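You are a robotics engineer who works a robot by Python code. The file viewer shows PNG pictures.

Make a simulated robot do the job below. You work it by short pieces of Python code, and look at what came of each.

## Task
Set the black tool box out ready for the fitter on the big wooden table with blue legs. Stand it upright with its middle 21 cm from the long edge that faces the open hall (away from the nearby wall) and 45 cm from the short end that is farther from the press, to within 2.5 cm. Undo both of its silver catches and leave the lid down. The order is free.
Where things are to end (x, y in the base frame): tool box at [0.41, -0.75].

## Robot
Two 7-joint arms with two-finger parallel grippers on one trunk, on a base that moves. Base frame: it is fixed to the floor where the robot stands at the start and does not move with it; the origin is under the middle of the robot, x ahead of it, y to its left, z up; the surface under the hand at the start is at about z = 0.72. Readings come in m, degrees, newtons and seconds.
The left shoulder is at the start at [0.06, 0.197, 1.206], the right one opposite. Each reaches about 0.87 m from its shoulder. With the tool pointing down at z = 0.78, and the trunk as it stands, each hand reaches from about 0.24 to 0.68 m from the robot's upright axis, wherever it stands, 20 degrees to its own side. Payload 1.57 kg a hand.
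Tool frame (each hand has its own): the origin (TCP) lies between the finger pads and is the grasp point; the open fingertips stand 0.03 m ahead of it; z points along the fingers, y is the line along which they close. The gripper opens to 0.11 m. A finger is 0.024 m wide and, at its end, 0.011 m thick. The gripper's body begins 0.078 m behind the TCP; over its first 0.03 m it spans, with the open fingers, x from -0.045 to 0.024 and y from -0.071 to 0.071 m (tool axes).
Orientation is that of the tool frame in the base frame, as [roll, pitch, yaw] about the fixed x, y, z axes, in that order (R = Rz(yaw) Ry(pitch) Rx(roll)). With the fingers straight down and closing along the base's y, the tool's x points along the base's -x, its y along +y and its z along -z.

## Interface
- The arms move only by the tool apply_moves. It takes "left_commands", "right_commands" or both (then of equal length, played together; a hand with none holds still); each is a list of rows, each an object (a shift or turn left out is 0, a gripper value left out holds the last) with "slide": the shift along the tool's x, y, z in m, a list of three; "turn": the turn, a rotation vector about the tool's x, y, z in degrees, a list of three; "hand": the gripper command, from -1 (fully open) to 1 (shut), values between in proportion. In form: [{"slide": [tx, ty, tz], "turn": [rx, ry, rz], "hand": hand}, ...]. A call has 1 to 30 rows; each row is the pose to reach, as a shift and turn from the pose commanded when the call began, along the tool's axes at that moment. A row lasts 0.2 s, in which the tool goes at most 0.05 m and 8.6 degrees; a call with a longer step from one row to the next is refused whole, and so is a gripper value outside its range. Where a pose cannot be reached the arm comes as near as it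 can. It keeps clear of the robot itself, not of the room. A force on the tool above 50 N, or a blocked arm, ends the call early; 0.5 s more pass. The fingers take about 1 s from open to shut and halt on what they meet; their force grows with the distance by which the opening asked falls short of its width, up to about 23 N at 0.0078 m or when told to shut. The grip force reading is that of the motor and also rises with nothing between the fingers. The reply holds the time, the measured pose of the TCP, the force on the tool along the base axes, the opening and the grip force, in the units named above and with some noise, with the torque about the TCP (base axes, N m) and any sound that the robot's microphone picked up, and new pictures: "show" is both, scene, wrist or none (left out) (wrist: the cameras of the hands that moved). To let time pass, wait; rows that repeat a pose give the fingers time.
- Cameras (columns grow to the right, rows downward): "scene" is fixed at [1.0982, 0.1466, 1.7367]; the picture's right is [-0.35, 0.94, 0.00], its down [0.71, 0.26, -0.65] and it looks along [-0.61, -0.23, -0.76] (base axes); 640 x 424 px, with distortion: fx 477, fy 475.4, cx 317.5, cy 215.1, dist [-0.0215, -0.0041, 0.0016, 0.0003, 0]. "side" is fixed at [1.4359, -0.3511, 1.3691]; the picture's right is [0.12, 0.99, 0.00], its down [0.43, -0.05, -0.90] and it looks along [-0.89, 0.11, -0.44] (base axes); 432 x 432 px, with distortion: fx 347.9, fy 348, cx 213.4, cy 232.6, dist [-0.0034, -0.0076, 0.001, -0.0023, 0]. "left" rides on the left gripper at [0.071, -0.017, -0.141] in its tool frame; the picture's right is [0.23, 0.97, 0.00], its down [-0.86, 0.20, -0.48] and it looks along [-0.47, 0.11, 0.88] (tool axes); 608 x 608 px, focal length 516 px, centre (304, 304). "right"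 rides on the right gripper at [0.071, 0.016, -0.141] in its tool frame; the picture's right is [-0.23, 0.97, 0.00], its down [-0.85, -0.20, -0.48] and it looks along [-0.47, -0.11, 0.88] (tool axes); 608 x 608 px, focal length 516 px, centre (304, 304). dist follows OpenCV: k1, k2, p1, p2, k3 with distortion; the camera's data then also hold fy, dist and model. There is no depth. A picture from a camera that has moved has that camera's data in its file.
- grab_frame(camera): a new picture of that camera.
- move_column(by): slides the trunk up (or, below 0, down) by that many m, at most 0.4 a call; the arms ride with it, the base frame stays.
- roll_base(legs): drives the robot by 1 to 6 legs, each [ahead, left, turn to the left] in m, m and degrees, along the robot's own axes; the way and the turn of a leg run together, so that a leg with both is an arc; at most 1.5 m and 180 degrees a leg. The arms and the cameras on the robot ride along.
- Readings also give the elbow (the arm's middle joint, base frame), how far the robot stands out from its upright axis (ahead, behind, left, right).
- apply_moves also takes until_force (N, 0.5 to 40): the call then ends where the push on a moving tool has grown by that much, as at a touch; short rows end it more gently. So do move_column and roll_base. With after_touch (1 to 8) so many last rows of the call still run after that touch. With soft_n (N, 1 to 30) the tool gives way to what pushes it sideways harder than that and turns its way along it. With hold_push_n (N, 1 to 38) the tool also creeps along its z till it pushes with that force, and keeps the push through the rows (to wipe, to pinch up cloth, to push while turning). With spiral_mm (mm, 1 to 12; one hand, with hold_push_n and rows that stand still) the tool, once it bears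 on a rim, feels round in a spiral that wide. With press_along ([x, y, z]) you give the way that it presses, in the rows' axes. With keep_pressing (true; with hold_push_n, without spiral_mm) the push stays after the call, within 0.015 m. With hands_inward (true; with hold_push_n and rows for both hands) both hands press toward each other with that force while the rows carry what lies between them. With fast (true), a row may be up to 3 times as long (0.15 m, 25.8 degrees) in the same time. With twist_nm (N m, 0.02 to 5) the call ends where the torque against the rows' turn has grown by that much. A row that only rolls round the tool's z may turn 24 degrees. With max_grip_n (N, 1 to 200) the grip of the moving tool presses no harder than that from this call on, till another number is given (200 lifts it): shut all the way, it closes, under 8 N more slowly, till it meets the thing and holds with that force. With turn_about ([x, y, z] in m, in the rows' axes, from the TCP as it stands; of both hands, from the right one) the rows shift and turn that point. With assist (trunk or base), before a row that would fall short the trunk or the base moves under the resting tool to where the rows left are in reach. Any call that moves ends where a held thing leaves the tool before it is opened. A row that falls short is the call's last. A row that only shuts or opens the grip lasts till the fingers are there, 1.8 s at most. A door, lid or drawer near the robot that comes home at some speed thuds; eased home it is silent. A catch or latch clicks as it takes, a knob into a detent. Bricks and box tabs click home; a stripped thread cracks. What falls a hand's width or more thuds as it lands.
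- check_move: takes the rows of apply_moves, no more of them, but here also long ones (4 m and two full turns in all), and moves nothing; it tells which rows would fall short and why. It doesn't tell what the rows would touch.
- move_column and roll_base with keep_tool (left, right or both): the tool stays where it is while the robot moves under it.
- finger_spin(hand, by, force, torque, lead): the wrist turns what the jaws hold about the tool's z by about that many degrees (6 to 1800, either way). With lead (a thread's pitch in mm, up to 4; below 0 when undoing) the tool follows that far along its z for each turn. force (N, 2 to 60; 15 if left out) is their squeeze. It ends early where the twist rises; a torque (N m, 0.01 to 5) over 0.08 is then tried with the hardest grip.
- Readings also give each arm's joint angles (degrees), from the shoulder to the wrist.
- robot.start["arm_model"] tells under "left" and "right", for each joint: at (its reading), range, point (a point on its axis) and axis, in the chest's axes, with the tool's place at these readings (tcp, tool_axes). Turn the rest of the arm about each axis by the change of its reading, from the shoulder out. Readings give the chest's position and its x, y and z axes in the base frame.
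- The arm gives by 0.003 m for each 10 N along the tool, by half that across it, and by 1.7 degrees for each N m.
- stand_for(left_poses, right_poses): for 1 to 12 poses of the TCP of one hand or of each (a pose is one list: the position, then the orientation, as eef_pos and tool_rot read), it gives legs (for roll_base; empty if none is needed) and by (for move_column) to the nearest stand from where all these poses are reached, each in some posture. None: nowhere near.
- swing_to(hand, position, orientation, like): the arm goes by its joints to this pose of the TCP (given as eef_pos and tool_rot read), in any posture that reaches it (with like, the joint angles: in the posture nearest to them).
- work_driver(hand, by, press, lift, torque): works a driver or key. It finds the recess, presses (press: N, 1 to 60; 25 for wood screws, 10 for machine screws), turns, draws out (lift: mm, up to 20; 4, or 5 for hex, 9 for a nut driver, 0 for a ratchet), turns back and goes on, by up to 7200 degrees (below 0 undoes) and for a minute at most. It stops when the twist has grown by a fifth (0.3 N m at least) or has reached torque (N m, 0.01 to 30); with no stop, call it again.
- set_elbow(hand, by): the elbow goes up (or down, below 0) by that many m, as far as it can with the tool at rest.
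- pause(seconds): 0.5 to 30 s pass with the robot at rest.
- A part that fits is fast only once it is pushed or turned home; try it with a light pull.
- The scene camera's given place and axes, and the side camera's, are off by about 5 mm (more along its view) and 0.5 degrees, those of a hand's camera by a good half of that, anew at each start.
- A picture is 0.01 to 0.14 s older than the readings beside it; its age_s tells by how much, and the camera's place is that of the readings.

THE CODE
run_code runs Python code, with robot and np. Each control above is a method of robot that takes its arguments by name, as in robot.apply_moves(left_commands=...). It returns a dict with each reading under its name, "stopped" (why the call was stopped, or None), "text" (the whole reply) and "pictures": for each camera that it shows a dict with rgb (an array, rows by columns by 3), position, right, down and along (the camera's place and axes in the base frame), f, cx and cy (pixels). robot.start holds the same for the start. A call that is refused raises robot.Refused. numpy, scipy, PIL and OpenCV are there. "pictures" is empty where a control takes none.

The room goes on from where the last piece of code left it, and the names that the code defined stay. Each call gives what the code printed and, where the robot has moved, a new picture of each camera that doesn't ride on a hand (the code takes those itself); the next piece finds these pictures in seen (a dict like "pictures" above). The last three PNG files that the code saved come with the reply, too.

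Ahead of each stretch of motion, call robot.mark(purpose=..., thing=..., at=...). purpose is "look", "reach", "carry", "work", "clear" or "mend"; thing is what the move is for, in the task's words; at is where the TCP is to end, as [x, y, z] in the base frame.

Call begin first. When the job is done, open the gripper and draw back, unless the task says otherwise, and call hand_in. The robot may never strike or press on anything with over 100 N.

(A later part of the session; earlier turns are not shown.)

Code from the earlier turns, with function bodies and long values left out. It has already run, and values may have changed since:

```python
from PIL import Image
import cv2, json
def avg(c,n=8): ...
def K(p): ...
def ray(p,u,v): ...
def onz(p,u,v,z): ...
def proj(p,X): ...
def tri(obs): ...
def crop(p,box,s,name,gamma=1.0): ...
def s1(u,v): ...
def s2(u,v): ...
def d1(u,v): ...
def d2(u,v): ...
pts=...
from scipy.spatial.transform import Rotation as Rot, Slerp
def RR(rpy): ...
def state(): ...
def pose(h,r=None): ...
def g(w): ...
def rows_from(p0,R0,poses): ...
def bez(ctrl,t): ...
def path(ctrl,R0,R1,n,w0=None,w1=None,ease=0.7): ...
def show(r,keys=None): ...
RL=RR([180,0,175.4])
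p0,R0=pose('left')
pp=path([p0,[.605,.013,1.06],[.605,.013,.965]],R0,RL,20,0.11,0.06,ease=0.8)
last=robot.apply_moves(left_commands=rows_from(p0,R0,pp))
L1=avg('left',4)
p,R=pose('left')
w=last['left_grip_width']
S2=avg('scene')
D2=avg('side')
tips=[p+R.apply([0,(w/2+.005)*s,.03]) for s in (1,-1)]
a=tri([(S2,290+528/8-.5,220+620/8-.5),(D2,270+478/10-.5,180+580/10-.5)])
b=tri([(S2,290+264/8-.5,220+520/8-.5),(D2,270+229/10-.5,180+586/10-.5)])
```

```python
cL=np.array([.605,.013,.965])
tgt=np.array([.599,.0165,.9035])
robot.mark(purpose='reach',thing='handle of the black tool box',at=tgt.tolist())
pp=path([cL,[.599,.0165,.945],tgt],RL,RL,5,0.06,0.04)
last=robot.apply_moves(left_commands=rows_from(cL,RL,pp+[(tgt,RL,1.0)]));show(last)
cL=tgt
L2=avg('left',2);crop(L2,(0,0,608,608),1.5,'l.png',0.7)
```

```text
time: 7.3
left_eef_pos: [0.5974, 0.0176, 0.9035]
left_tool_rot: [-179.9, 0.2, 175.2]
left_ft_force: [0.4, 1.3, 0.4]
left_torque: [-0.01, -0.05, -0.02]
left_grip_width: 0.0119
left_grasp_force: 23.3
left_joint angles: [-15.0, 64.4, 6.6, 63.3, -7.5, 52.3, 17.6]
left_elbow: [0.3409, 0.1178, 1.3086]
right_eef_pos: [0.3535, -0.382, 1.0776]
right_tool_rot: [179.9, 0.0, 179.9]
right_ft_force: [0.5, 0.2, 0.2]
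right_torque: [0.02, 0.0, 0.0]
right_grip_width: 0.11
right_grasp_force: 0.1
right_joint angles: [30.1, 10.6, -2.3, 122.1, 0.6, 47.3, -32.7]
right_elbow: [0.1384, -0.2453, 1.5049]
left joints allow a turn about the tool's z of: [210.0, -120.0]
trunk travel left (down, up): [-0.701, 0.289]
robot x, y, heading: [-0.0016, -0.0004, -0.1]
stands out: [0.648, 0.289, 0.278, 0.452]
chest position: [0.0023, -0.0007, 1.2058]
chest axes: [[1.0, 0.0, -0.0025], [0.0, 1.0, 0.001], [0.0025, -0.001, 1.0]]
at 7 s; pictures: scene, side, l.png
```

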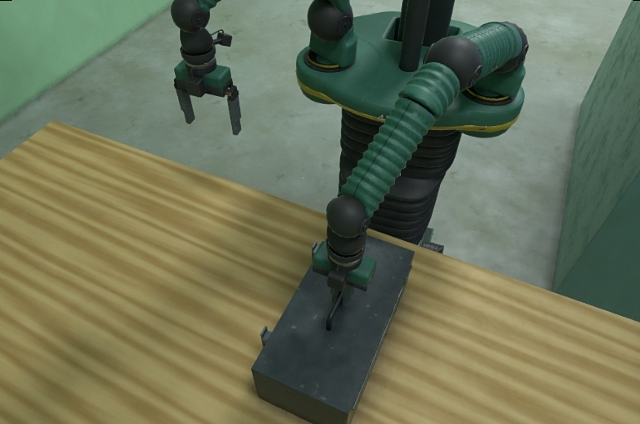

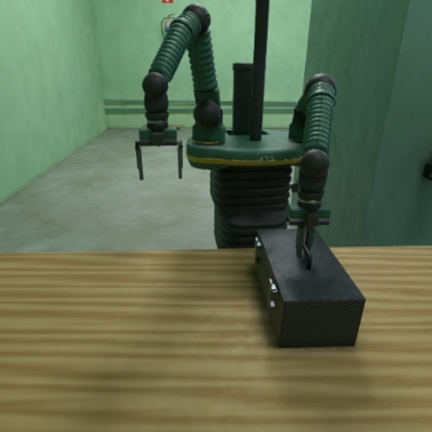

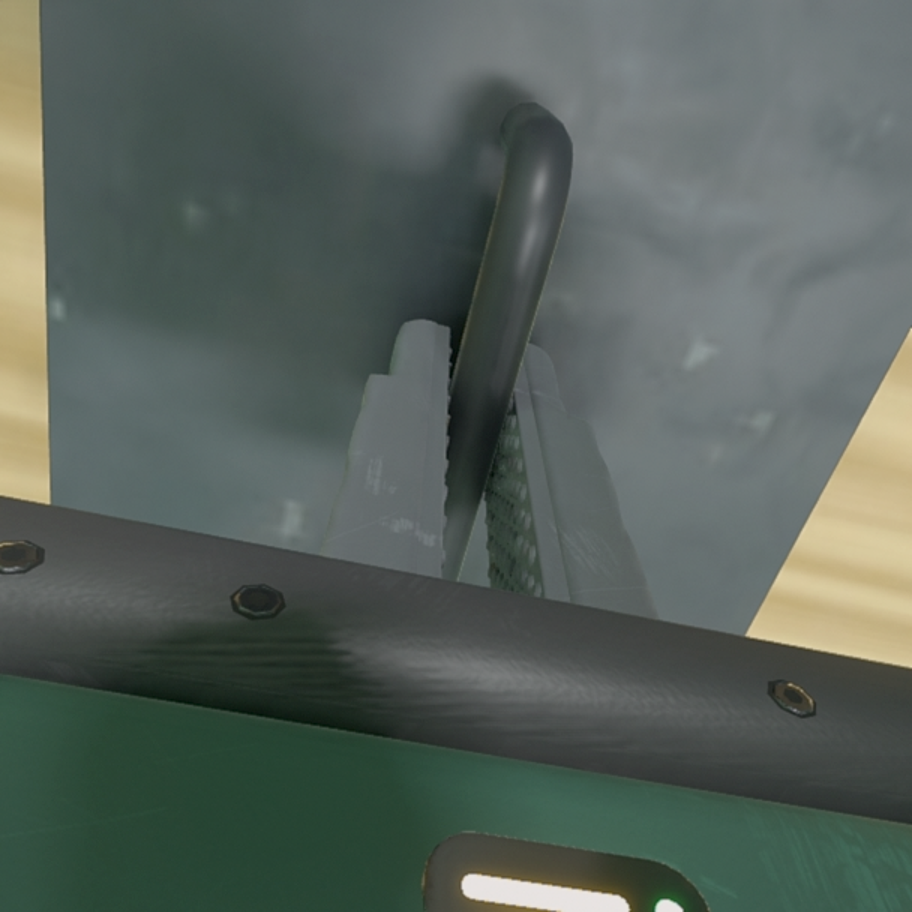

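```python
robot.mark(purpose='carry',thing='black tool box',at=[.41,-.75,.9035])
tgt=cL+[-.008,0,.05]
pp=path([cL,cL+[0,0,.03],tgt],RL,RL,6,ease=1.0)
last=robot.apply_moves(left_commands=rows_from(cL,RL,pp));show(last)
cL=tgt
L3=avg('left',2);crop(L3,(0,0,608,608),1.5,'l.png',0.7)
```

```text
time: 9.0
left_eef_pos: [0.5894, 0.0159, 0.9534]
left_tool_rot: [179.8, 0.0, 175.4]
left_ft_force: [-0.6, -0.6, -0.5]
left_torque: [0.0, 0.01, -0.01]
left_grip_width: 0.0001
left_grasp_force: 17.2
left_joint angles: [-15.2, 57.4, 6.7, 67.0, -7.1, 55.8, 18.2]
left_elbow: [0.329, 0.1167, 1.3434]
right_eef_pos: [0.3549, -0.3822, 1.0745]
right_tool_rot: [179.9, -0.1, 179.9]
right_ft_force: [0.0, -0.5, 0.8]
right_torque: [-0.01, 0.04, 0.0]
right_grip_width: 0.11
right_grasp_force: 0.1
right_joint angles: [30.1, 10.7, -2.3, 122.1, 0.6, 47.3, -32.7]
right_elbow: [0.1384, -0.2453, 1.5049]
left joints allow a turn about the tool's z of: [210.0, -120.0]
trunk travel left (down, up): [-0.701, 0.289]
robot x, y, heading: [-0.0017, -0.0004, -0.1]
stands out: [0.641, 0.29, 0.278, 0.453]
chest position: [0.0025, -0.0014, 1.2067]
chest axes: [[1.0, 0.0, -0.003], [0.0, 1.0, 0.0013], [0.003, -0.0013, 1.0]]
stopped in row 6 (left hand): the held thing left the tool; the commanded pose is now the measured one
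at 9 s; pictures: scene, side, l.png
```

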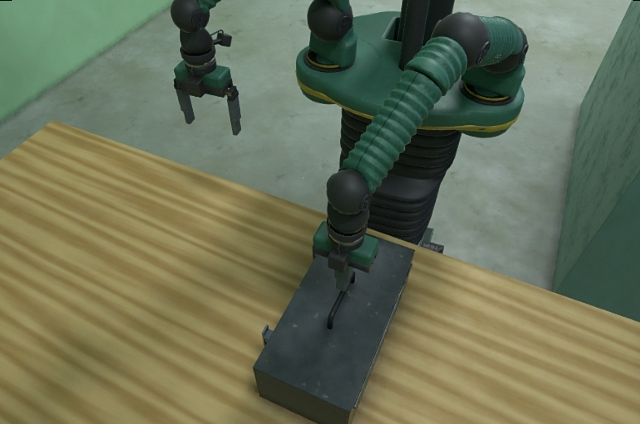

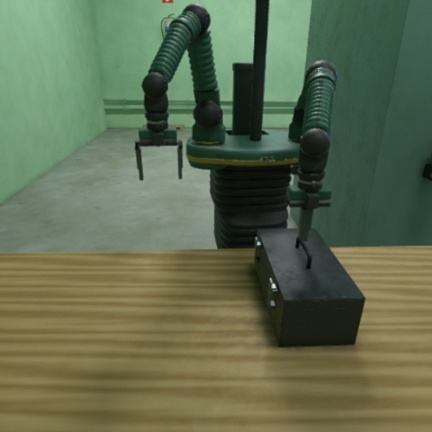

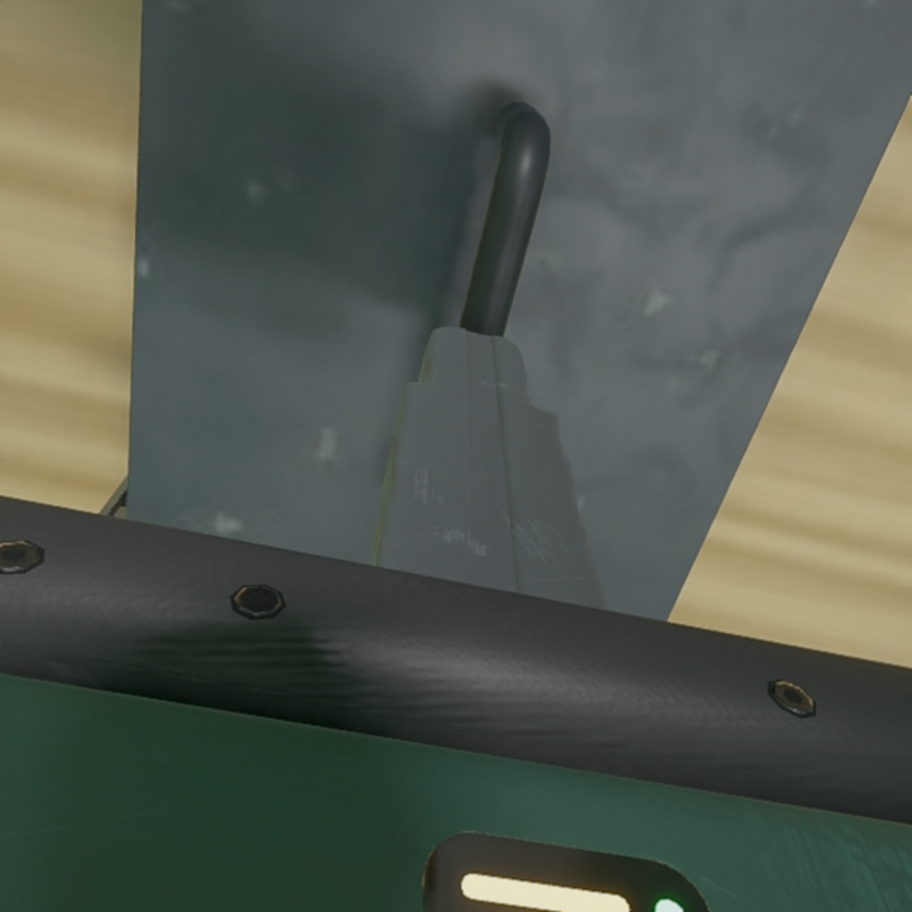

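```python
def corr(p,Xs,uvs):
    a=np.array([ray(p,*uv)[1] for uv in uvs]);b=np.array([(X-p['position'])/np.linalg.norm(X-p['position']) for X in Xs])
    return Rot.from_rotvec(np.cross(a,b).mean(0))
tp=[t+[.003,0,0] for t in tips]
CS=corr(S2,tp,[(290+528/8-.5,220+620/8-.5),(290+264/8-.5,220+520/8-.5)])
CD=corr(D2,tp,[(270+478/10-.5,180+580/10-.5),(270+229/10-.5,180+586/10-.5)])
print(CS.as_rotvec(degrees=True),CD.as_rotvec(degrees=True))
def fix(p,C):
    q=dict(p)
    for k in ('right','down','along'): q[k]=C.apply(p[k])
    return q
for k,v in pts.items(): print(k,*tri([(fix(v[0][0],CS),)+v[0][1:],(fix(v[1][0],CD),)+v[1][1:]]))
def axes(a): a=np.radians(a); return np.array([np.cos(a),np.sin(a),0]),np.array([-np.sin(a),np.cos(a),0])
Z=np.array([0,0,1.]);HL,HW,ZT=.1975,.099,.866
def overlay(p,c,a,box,s,name,gamma=.7,extra=[]):
    u,v=axes(a);c=np.array([c[0],c[1],0])
    im=(255*(p['rgb']/255.)**gamma).astype(np.uint8)
    im=np.array(Image.fromarray(im).crop(box).resize((int((box[2]-box[0])*s),int((box[3]-box[1])*s)),Image.BICUBIC))
    X=[c+u*HL*i+v*HW*j+Z*z for i in(1,-1) for j in(1,-1) for z in(.721,ZT)]+list(extra)
    for q in (proj(p,np.array(X))+.5-box[:2])*s: cv2.circle(im,(int(q[0]),int(q[1])),3,(255,0,0),-1)
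    Image.fromarray(im).save(name)
S3=fix(avg('scene'),CS);D3=fix(avg('side'),CD)
overlay(S3,(.593,.018),-4.5,(220,200,460,424),5,'s.png');overlay(D3,(.593,.018),-4.5,(240,215,380,355),8,'d.png')
```

```text
[ 0.16896213  0.54730656 -0.19324578] [ 0.23774946  0.2381123  -0.25347551]
near -y [ 0.3914 -0.064   0.8683] [0.0013, 0.0013]
near +y [0.409  0.1344 0.8682] [0.0028, 0.0028]
far -y [ 0.7859 -0.0966  0.8632] [0.0005, 0.0005]
far +y [0.8022 0.1012 0.8641] [0.0015, 0.0015]
far -y bot [ 0.7846 -0.0963  0.7167] [0.0003, 0.0003]
hfoot near [0.5378 0.0248 0.8675] [0.0007, 0.0007]
hfoot far [0.6576 0.0139 0.8675] [0.001, 0.001]
htop near [0.5389 0.0228 0.9023] [0.0012, 0.0012]
htop far [0.6582 0.013  0.9092] [0.0002, 0.0002]
tab1 near [ 0.4604 -0.0866  0.8749] [0.0003, 0.0003]
tab1 far [ 0.4785 -0.0875  0.8703] [0.0011, 0.0011]
tab2 near [ 0.6966 -0.1069  0.8708] [0.0002, 0.0002]
tab2 far [ 0.7168 -0.1077  0.8697] [0.0004, 0.0004]
hook2 far [ 0.7167 -0.101   0.8509] [0.0008, 0.0008]
hook1 far [ 0.4793 -0.0802  0.8521] [0.0015, 0.0015]
at 9 s; pictures: s.png, d.png
```

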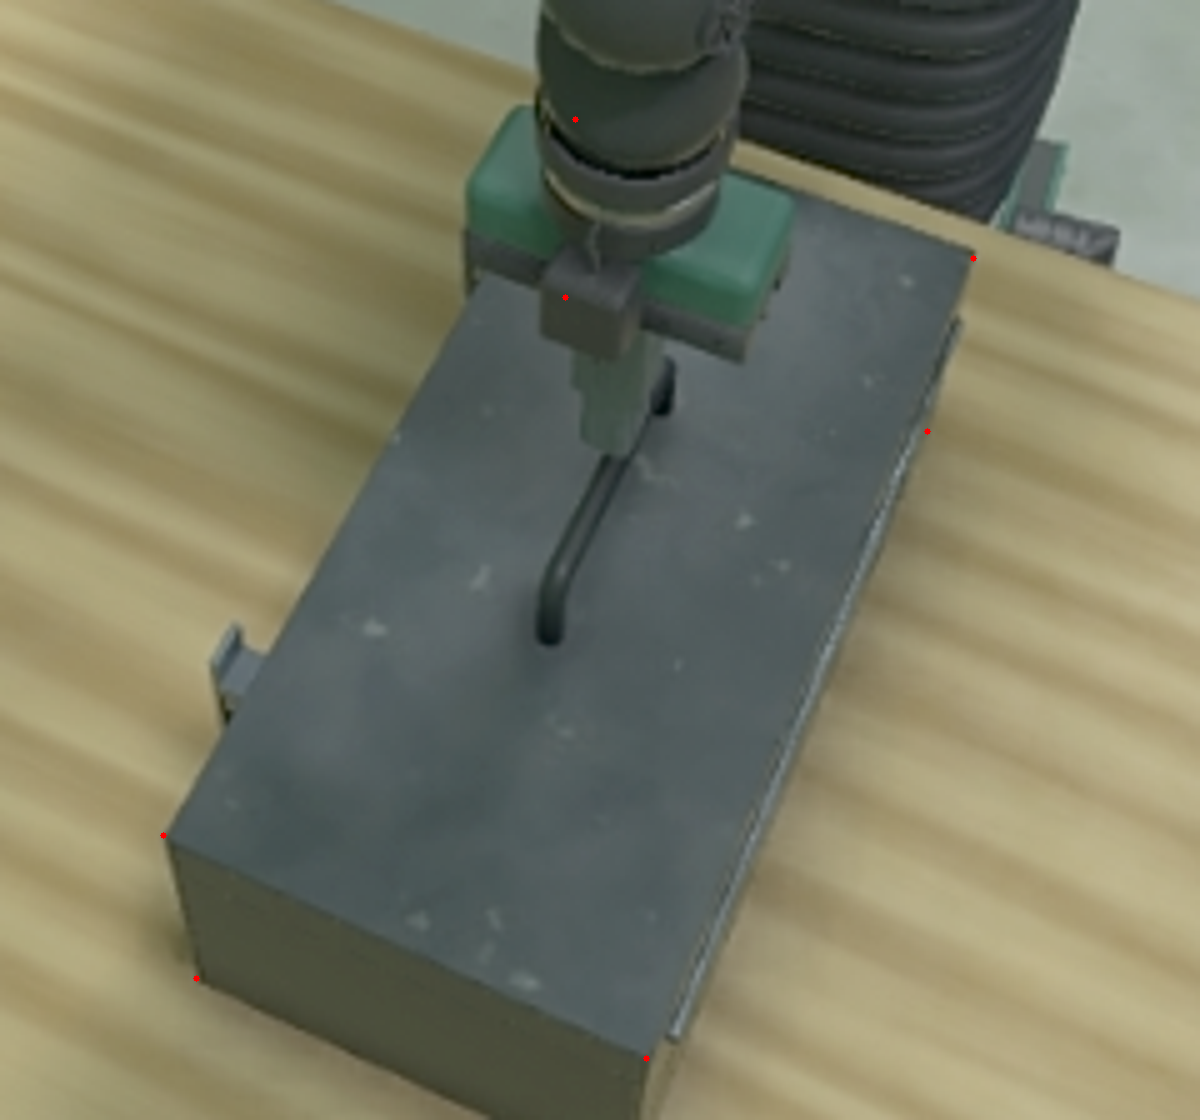

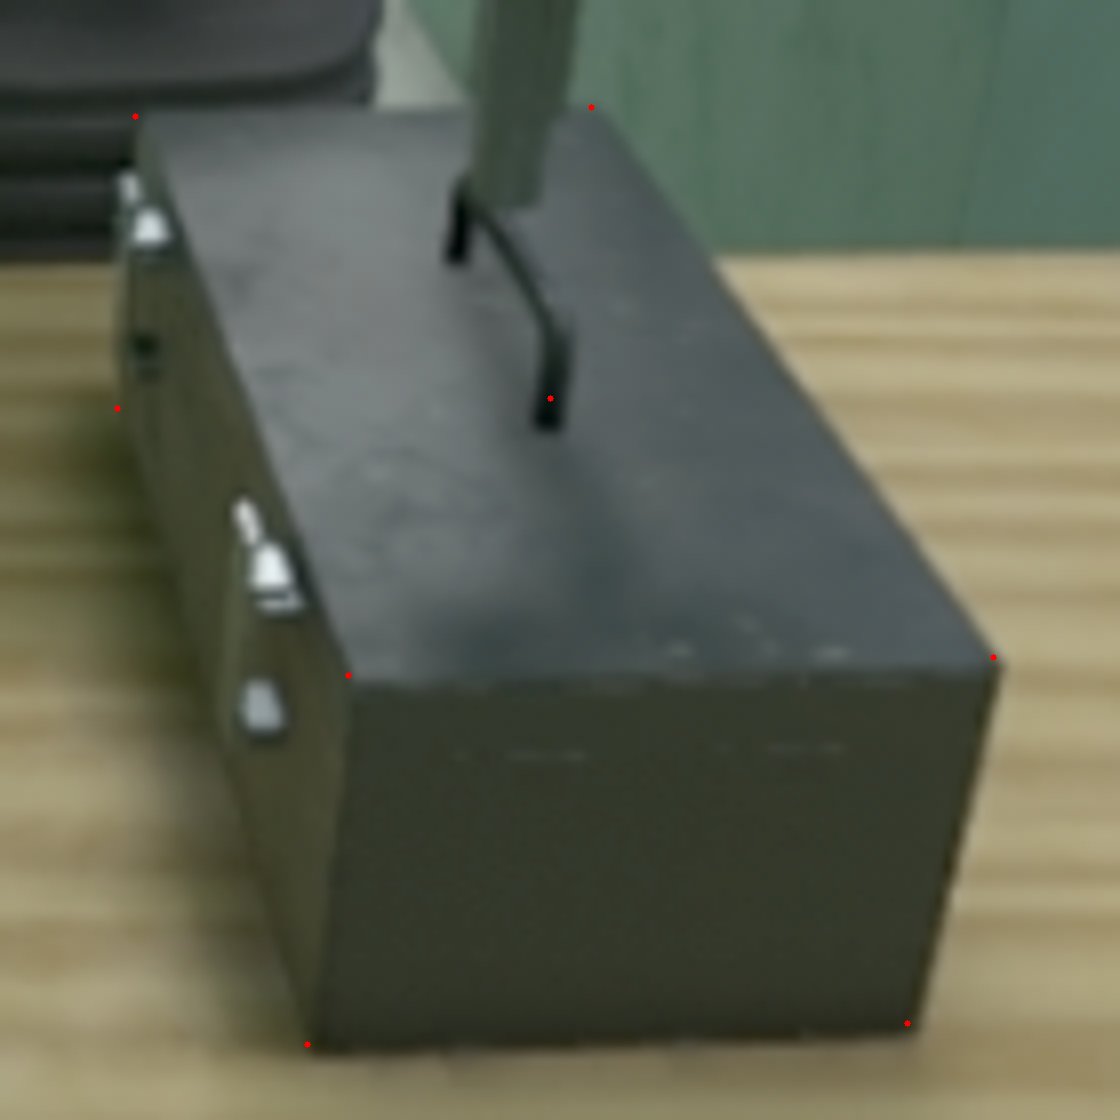

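```python
bc=np.array([.593,.019,0]);ba=-4.4;goal=np.array([.41,-.75,0])
u,v=axes(ba)
def pushR(a,t):
    u,v=axes(a);t=np.radians(t)
    z=-v*np.sin(t)-Z*np.cos(t);x=-v*np.cos(t)+Z*np.sin(t)
    return Rot.from_matrix(np.array([x,np.cross(z,x),z]).T)
CP=np.array([.012,0,.03])
RP=pushR(ba,27)
dirv=(goal-bc)/np.linalg.norm(goal-bc);print(dirv,np.linalg.norm(goal-bc))
con=bc+v*HW+u*.008+Z*.785
pre=con-dirv*.012-RP.apply(CP)
p0,R0=pose('left')
pp=path([p0,p0+v*.09+Z*.02,pre+v*.04+Z*.15,pre+v*.035+Z*.0,pre],R0,RP,18,0.0,0.11,ease=.7)
def handpts(w):
    P=[]
    for s in (1,-1):
        for z in np.linspace(.03,-.078,10):
            for x in(.012,-.012):
                for y in (w/2,w/2+(.011 if z>.01 else .018)): P.append([x,s*y,z])
    for x in(-.045,0,.024):
        for y in np.linspace(-.071,.071,5):
            for z in(-.078,-.11,-.14):P.append([x,y,z])
    P+= [[.095,y,-.125] for y in(-.04,0,.04)]
    return np.array(P)
def clear(p,R,w,c,a):
    u,v=axes(a);X=p+R.apply(handpts(w))-c;Q=np.c_[X@u,X@v,X[:,2]]
    def sd(Q,lo,hi): return np.linalg.norm(np.maximum(np.maximum(lo-Q,Q-hi),0),axis=1).min()
    return round(min(sd(Q,np.array([-HL,-HW,.72]),np.array([HL,HW,ZT])),sd(Q,np.array([-HL,HW,.83]),np.array([HL,HW+.008,.845])),sd(Q,np.array([-.067,-.007,ZT]),np.array([.067,.007,.912]))),3)
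print([clear(p,R,(1-h)*.055,bc,ba) for p,R,h in pp])
Rs=[R0]+[q[1] for q in pp];print([round(np.degrees((a.inv()*b).magnitude()),1) for a,b in zip(Rs[:-1],Rs[1:])])
print(pre,RP.as_euler('xyz',degrees=True))
print(robot.check_move(left_commands=rows_from(p0,R0,pp+[(pre+dirv*s,RP,None) for s in (.1,.2,.3,.35,.4,.45,.5)]))['text'])
```

```text
[-0.23150651 -0.97283336  0.        ] 0.7904745410195069
[np.float64(0.013), np.float64(0.015), np.float64(0.019), np.float64(0.028), np.float64(0.04), np.float64(0.052), np.float64(0.047), np.float64(0.036), np.float64(0.023), np.float64(0.009), np.float64(0.009), np.float64(0.007), np.float64(0.013), np.float64(0.016), np.float64(0.016), np.float64(0.014), np.float64(0.013), np.float64(0.012)]
[np.float64(2.1), np.float64(3.2), np.float64(4.2), np.float64(5.0), np.float64(5.6), np.float64(6.2), np.float64(6.6), np.float64(6.8), np.float64(7.0), np.float64(7.0), np.float64(6.8), np.float64(6.6), np.float64(6.2), np.float64(5.6), np.float64(5.0), np.float64(4.2), np.float64(3.2), np.float64(2.1)]
[0.61321486 0.15300861 0.80628231] [180.  -27.  -94.4]
left hand would fall short: row 25 (row 25: the arm would meet the robot's body; short by 0.049 m and 0.0 degrees; the last pose is in reach with the trunk moved by -0.15 m; with assist the robot looks for a place from which the rows are in reach)
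at 9 s; pictures: scene, side
```

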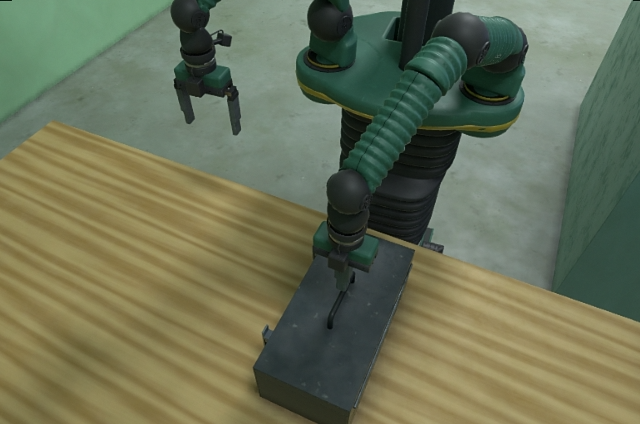

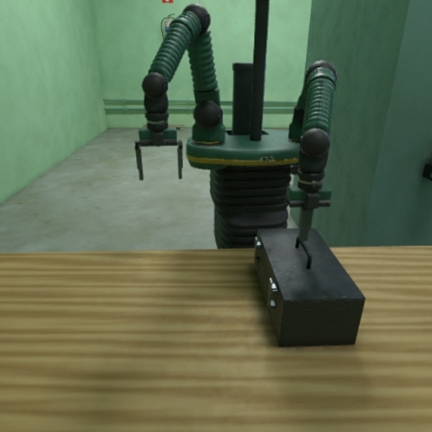

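```python
pp=path([p0,p0+v*.11+Z*.025,pre+v*.07+Z*.18-u*.01,pre+v*.045-u*.005,pre],R0,RP,18,0.0,0.11,ease=.7)
cl=[float(clear(p,R,(1-h)*.055,bc,ba)) for p,R,h in pp];print(cl)
chk=robot.check_move(left_commands=rows_from(p0,R0,pp))['text'];print(chk)
if min(cl[3:15])>=.015 and 'every row' in chk:
    robot.mark(purpose='mend',thing='black tool box, its side, to slide it after the handle slipped',at=pre.tolist())
    last=robot.apply_moves(left_commands=rows_from(p0,R0,pp));show(last)
    cL=pre
    if not last['stopped']:
        endL=pre+dirv*(.012+.7905)
        robot.mark(purpose='work',thing='black tool box, push it to its place',at=endL.tolist())
        pp=[(pre+dirv*s,RP,None) for s in (.005,.01,.015,.021,.029,.039,.051,.062)]
        last=robot.apply_moves(left_commands=rows_from(cL,RP,pp));show(last)
        cL=pp[-1][0]
    L4=avg('left',2);crop(L4,(0,0,608,608),1.5,'l.png',0.7)
```

```text
[0.014, 0.017, 0.025, 0.039, 0.055, 0.066, 0.06, 0.052, 0.041, 0.03, 0.026, 0.02, 0.02, 0.023, 0.02, 0.017, 0.014, 0.012]
every row is in reach
time: 13.0
left_eef_pos: [0.6149, 0.1546, 0.8085]
left_tool_rot: [-179.9, -26.9, -94.4]
left_ft_force: [-0.2, -0.7, -0.1]
left_torque: [0.03, -0.02, -0.01]
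left_grip_width: 0.1076
left_grasp_force: 0.0
left_joint angles: [9.1, 82.6, 5.0, 50.3, 26.0, 56.0, 60.9]
left_elbow: [0.3699, 0.2465, 1.2115]
right_eef_pos: [0.354, -0.3803, 1.0759]
right_tool_rot: [180.0, 0.0, 179.9]
right_ft_force: [-0.1, -0.7, 0.0]
right_torque: [-0.02, 0.01, -0.01]
right_grip_width: 0.11
right_grasp_force: 0.1
right_joint angles: [30.1, 10.6, -2.3, 122.1, 0.6, 47.3, -32.8]
right_elbow: [0.1384, -0.2453, 1.5049]
left joints allow a turn about the tool's z of: [260.0, -120.0]
trunk travel left (down, up): [-0.701, 0.289]
robot x, y, heading: [-0.0016, -0.0004, -0.1]
stands out: [0.688, 0.289, 0.324, 0.452]
chest position: [0.0035, -0.0009, 1.2059]
chest axes: [[1.0, 0.0, -0.0025], [0.0, 1.0, 0.0003], [0.0025, -0.0003, 1.0]]
time: 14.9
left_eef_pos: [0.5989, 0.0981, 0.8067]
left_tool_rot: [-179.8, -26.4, -94.2]
left_ft_force: [0.1, 6.7, 0.2]
left_torque: [0.16, -0.03, 0.06]
left_grip_width: 0.1076
left_grasp_force: 0.0
left_joint angles: [4.1, 78.4, 6.3, 60.0, 27.4, 48.1, 63.4]
left_elbow: [0.3703, 0.2176, 1.2323]
right_eef_pos: [0.3526, -0.3798, 1.0764]
right_tool_rot: [180.0, 0.0, 179.9]
right_ft_force: [-0.1, -0.2, -0.7]
right_torque: [-0.01, 0.0, -0.02]
right_grip_width: 0.11
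right_grasp_force: 0.1
right_joint angles: [30.1, 10.6, -2.3, 122.1, 0.6, 47.3, -32.8]
right_elbow: [0.1384, -0.2453, 1.5049]
left joints allow a turn about the tool's z of: [270.0, -120.0]
trunk travel left (down, up): [-0.701, 0.289]
robot x, y, heading: [-0.0016, -0.0004, -0.1]
stands out: [0.672, 0.289, 0.27, 0.451]
chest position: [0.0025, 0.0006, 1.2055]
chest axes: [[1.0, 0.0001, -0.0025], [-0.0001, 1.0, -0.0006], [0.0025, 0.0006, 1.0]]
at 15 s; pictures: scene, side, l.png
```

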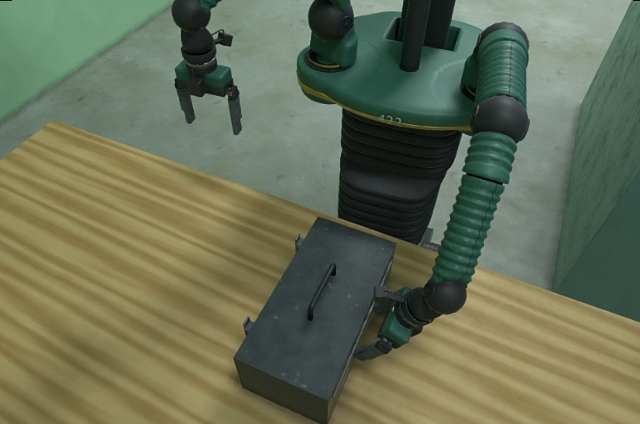

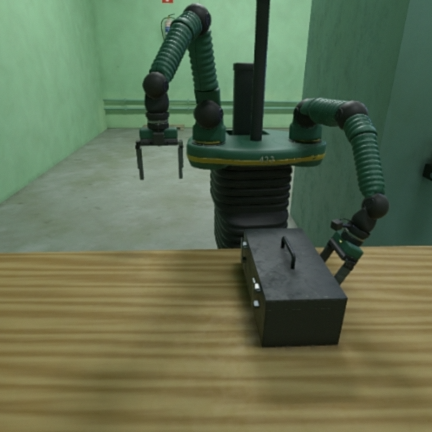

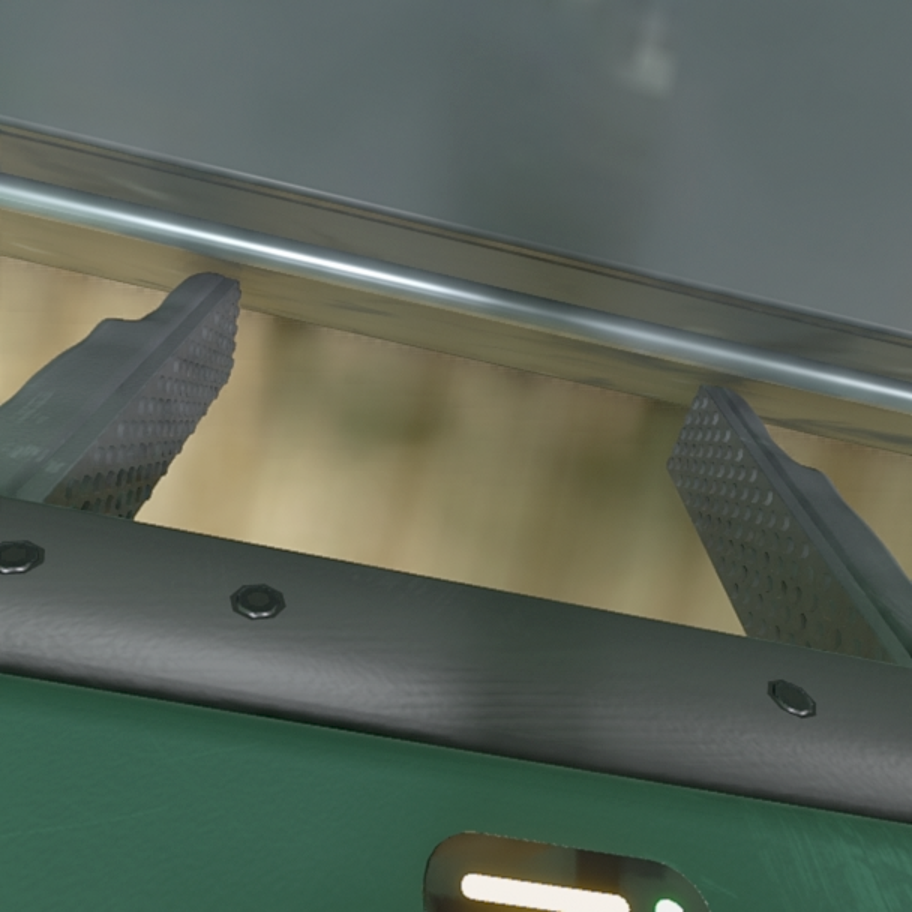

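```python
tgt=pre+dirv*.42
robot.mark(purpose='work',thing='black tool box, push it toward its place',at=tgt.tolist())
pp=path([cL,tgt],RP,RP,20,ease=.85)
last=robot.apply_moves(left_commands=rows_from(cL,RP,pp));show(last)
cL=tgt
S3=fix(avg('scene'),CS);D3=fix(avg('side'),CD)
b1=bc+dirv*.405;print(b1)
overlay(S3,b1,-4.3,(90,140,330,370),5,'s.png');overlay(D3,b1,-4.3,(110,210,260,345),8,'d.png')
```

```text
time: 20.1
left_eef_pos: [0.518, -0.2521, 0.8081]
left_tool_rot: [-179.9, -26.4, -93.9]
left_ft_force: [0.8, 8.5, -0.5]
left_torque: [0.17, -0.01, 0.33]
left_grip_width: 0.1076
left_grasp_force: 0.1
left_joint angles: [-25.9, 88.3, 28.0, 43.4, -5.6, 38.5, 114.5]
left_elbow: [0.3352, 0.0486, 1.1858]
right_eef_pos: [0.3542, -0.3799, 1.0772]
right_tool_rot: [180.0, 0.0, 179.9]
right_ft_force: [0.4, -0.6, 0.4]
right_torque: [0.02, 0.02, 0.02]
right_grip_width: 0.11
right_grasp_force: 0.1
right_joint angles: [30.1, 10.8, -2.3, 122.1, 0.6, 47.1, -32.7]
right_elbow: [0.1422, -0.2436, 1.5056]
left joints allow a turn about the tool's z of: [300.0, 0.0]
trunk travel left (down, up): [-0.701, 0.289]
robot x, y, heading: [-0.0016, -0.0004, -0.1]
stands out: [0.591, 0.29, 0.287, 0.451]
chest position: [0.0031, 0.0006, 1.2059]
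chest axes: [[1.0, 0.0001, -0.0023], [-0.0001, 1.0, 0.0001], [0.0023, -0.0001, 1.0]]
[ 0.49923986 -0.37499751  0.        ]
at 20 s; pictures: scene, side, s.png, d.png
```

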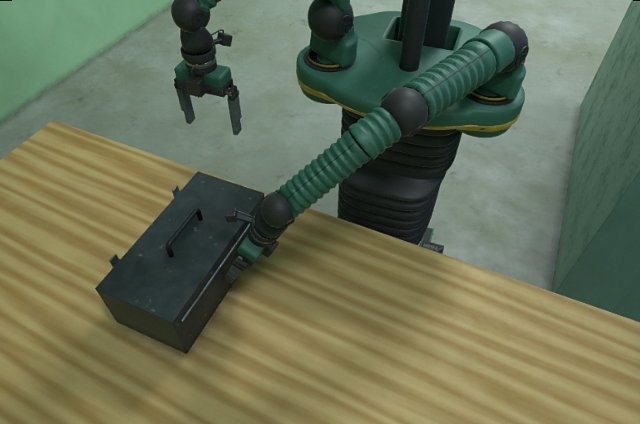

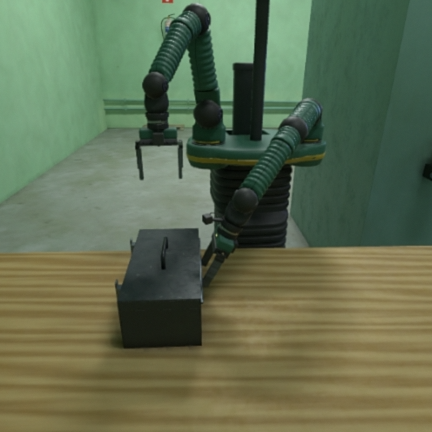

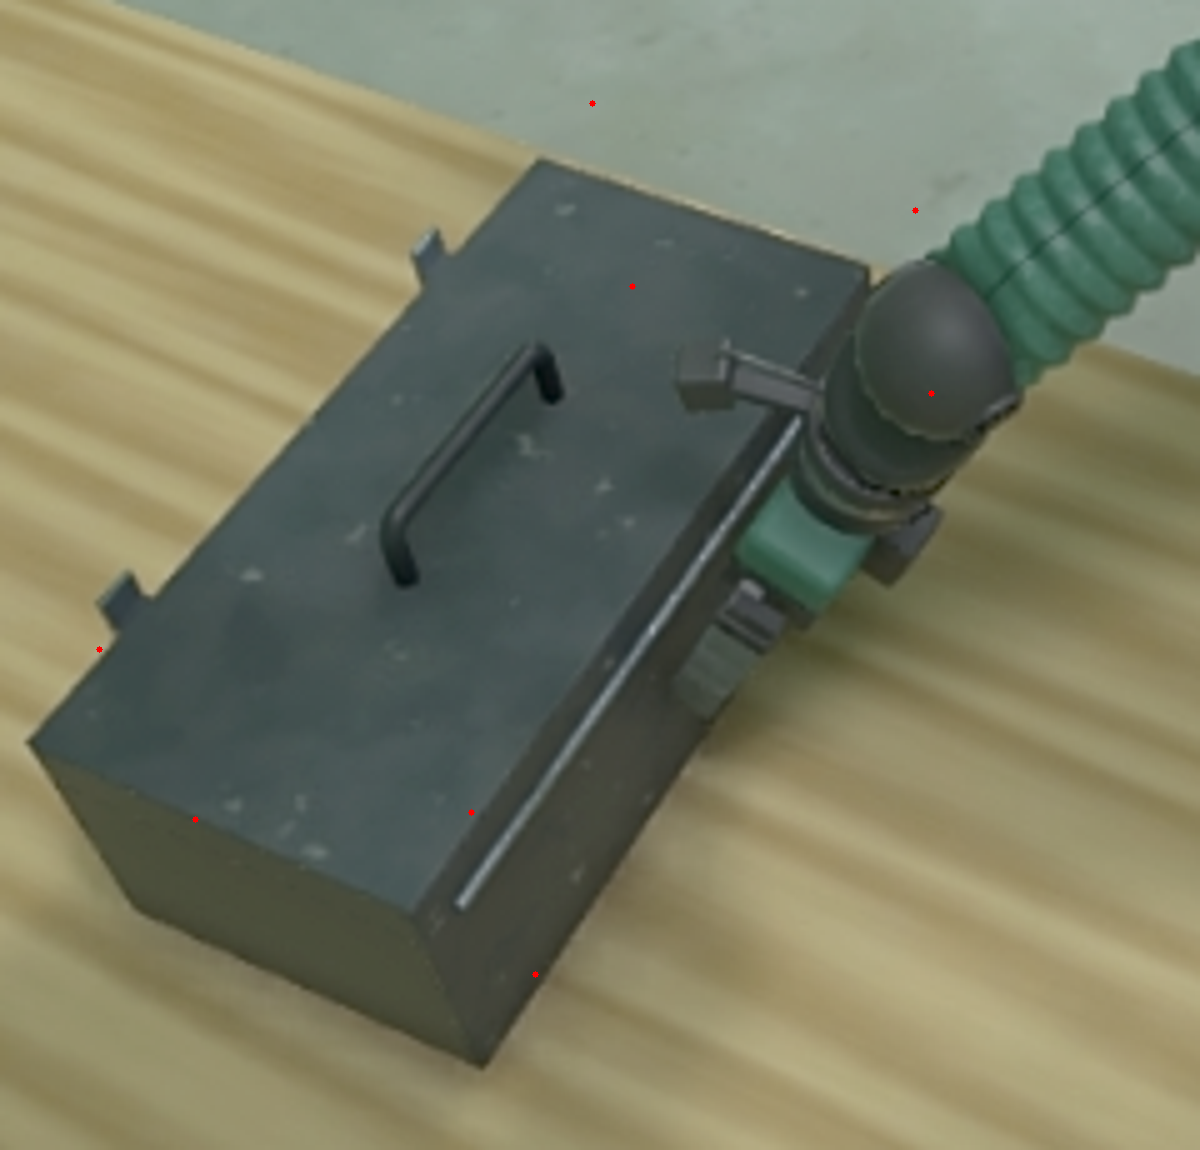

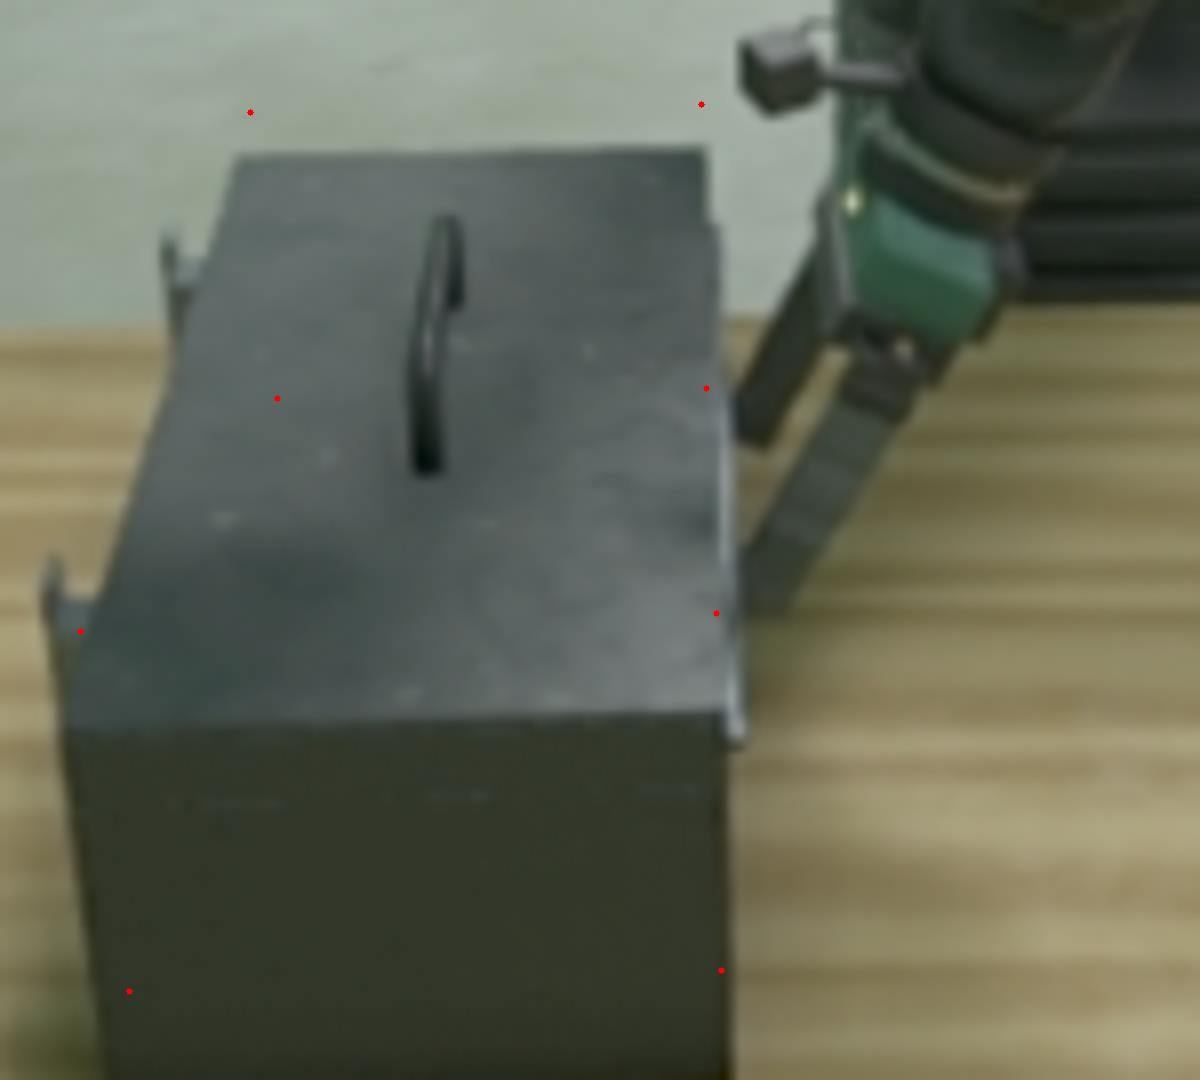

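```python
from scipy.optimize import least_squares
def fitbox(obs,x0):
    def f(x):
        u,v=axes(x[2]);c=np.array([x[0],x[1],0])
        return np.concatenate([proj(p,c+u*HL*i+v*HW*j+Z*z)[0]-[a,b] for p,a,b,i,j,z in obs])
    r=least_squares(f,x0);return r.x.round(4),np.abs(r.fun).max().round(2)
def ob(p,box,s,L): return [(p,box[0]+a/s-.5,box[1]+b/s-.5,i,j,z) for a,b,i,j,z in L]
oS=ob(S3,(90,140),5,[(539,157,-1,-1,ZT),(869,266,-1,1,ZT),(27,741,1,-1,ZT),(413,913,1,1,ZT),(484,1069,1,1,.72),(136,909,1,-1,.72)])
oD=ob(D3,(110,210),8,[(237,157,-1,-1,ZT),(706,148,-1,1,ZT),(62,730,1,-1,ZT),(724,711,1,1,ZT)])
print(fitbox(oS,[.5,-.4,-4]),fitbox(oD,[.5,-.4,-4]))
print('after 5 cm',fitbox([(S3,318,216,-1,-1,ZT),(S3,396.5,243,-1,1,ZT),(S3,234,358,1,-1,ZT),(S3,328,400,1,1,ZT)],[.5,0,-4]),bc+dirv*.047)
robot.mark(purpose='work',thing='black tool box, follow it along the table to push on',at=last['left_eef_pos'])
last=robot.roll_base(legs=[[-.016,-.47,-4.2]],keep_tool='left');show(last)
```

```text
(array([ 0.5486, -0.3768, -3.4835]), np.float64(0.88)) (array([ 0.5491, -0.3767, -4.1103]), np.float64(0.54))
after 5 cm (array([ 0.5871, -0.0245, -4.004 ]), np.float64(0.94)) [ 0.58211919 -0.02672317  0.        ]
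time: 35.6
left_eef_pos: [0.5165, -0.2672, 0.8073]
left_tool_rot: [-179.8, -26.7, -94.0]
left_ft_force: [0.8, 7.7, 0.5]
left_torque: [0.11, 0.0, 0.27]
left_grip_width: 0.1076
left_grasp_force: 0.0
left_joint angles: [39.9, 76.9, 31.3, 76.7, -10.2, 42.5, 70.2]
left_elbow: [0.3023, -0.1257, 1.2461]
right_eef_pos: [0.2895, -0.8898, 1.0764]
right_tool_rot: [-180.0, -0.1, 175.7]
right_ft_force: [-0.3, 0.0, -0.4]
right_torque: [-0.01, -0.01, 0.02]
right_grip_width: 0.11
right_grasp_force: 0.1
right_joint angles: [30.1, 10.7, -2.3, 122.0, 0.6, 47.3, -32.8]
right_elbow: [0.0866, -0.743, 1.505]
trunk travel left (down, up): [-0.701, 0.289]
robot x, y, heading: [-0.0351, -0.4874, -4.5]
stands out: [0.603, 0.298, 0.456, 0.451]
chest position: [-0.0324, -0.4843, 1.205]
chest axes: [[0.9971, -0.0758, -0.0022], [0.0758, 0.9971, -0.0003], [0.0022, 0.0001, 1.0]]
at 36 s; pictures: scene, side
```

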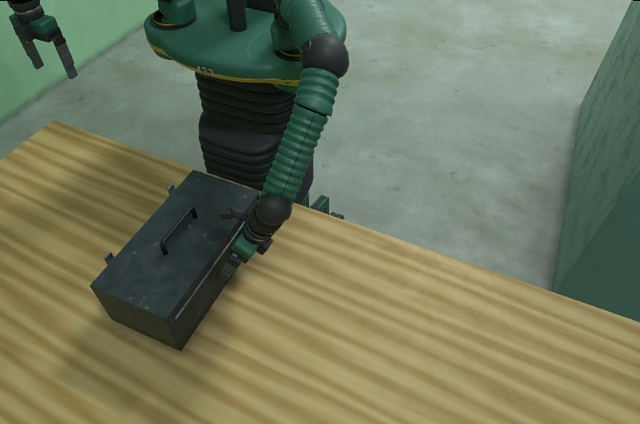

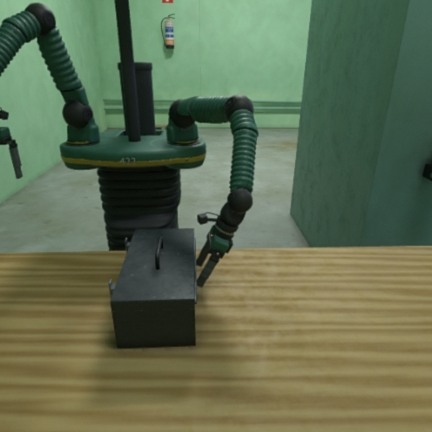

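```python
S3=fix(avg('scene'),CS);D3=fix(avg('side'),CD)
bc=np.array([.5477,-.392,0]);ba=-4.0
overlay(S3,bc,ba,(80,140,320,370),5,'s.png')
def scurve(bc,ba,aend,pk,L,N=400):
    t=np.linspace(0,1,N+1)
    a=np.interp(t,[0,.42,.58,1],[ba,pk,pk,aend])
    am=np.radians((a[1:]+a[:-1])/2)
    c=bc+np.vstack([[0,0,0],np.cumsum(np.c_[np.sin(am),-np.cos(am),0*am]*L/N,0)])
    return t,a,c
sol=least_squares(lambda x:(scurve(bc,ba,-5,*x)[2][-1]-goal-[.004,0,0])[:2]*100,[-30,.4]).x;print(sol)
T,A,C=scurve(bc,ba,-5,*sol)
def pushpose(c,a,off,gap=0,tilt=27,z=.787):
    u,v=axes(a);R=pushR(a,tilt);return (c+v*(HW+gap)+u*off+Z*z-R.apply(CP),R,None)
def at(t): return np.array([np.interp(t,T,C[:,k]) for k in range(3)]),np.interp(t,T,A)
p0,R0=pose('left');u,v=axes(ba);k=p0+R0.apply(CP)-bc;print('contact in box axes',k@u,k@v,k[2])
o0=k@u
pp=[pushpose(bc,ba,o0+(.035-o0)*f,gp,27-4*f) for f,gp in [(.08,.003),(.3,.005),(.6,.005),(.85,.003)]]
for t in [.01,.035,.07,.11,.155,.2,.245,.29,.335,.38,.42,.455,.48,.5]:
    c,a=at(t);pp.append(pushpose(c,a,np.interp(t,[0,.38,.62,1],[.035,.035,-.035,-.035]),-.002,23))
print(np.linalg.norm(np.diff([p0]+[q[0] for q in pp],axis=0),axis=1).round(3))
rest=[pushpose(*at(t),-.035,-.002,23) for t in (.62,.8,1)]
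print(robot.check_move(left_commands=rows_from(p0,R0,pp+rest))['text'])
print(at(.5),[np.linalg.norm(q[0]+q[1].apply([0,0,-.243])-[.041,-.292,1.206]).round(3) for q in pp])
```

```text
[-32.03965262   0.38676834]
contact in box axes -0.0397248867489167 0.09811964699535147 0.7858908496152822
[0.007 0.017 0.022 0.019 0.016 0.011 0.016 0.018 0.02  0.02  0.02  0.02
 0.02  0.02  0.018 0.017 0.012 0.01 ]
left hand would fall short: row 14 (row 14: the arm is stretched; short by 0.01 m and 2.0 degrees; another posture of the arm reaches the last pose; with assist the robot looks for a place from which the rows are in reach)
(array([ 0.48153429, -0.57116646,  0.        ]), np.float64(-32.039652624679185)) [np.float64(0.539), np.float64(0.553), np.float64(0.571), np.float64(0.585), np.float64(0.595), np.float64(0.597), np.float64(0.602), np.float64(0.606), np.float64(0.611), np.float64(0.615), np.float64(0.619), np.float64(0.622), np.float64(0.626), np.float64(0.629), np.float64(0.621), np.float64(0.607), np.float64(0.597), np.float64(0.589)]
at 36 s; pictures: scene, side, s.png
```

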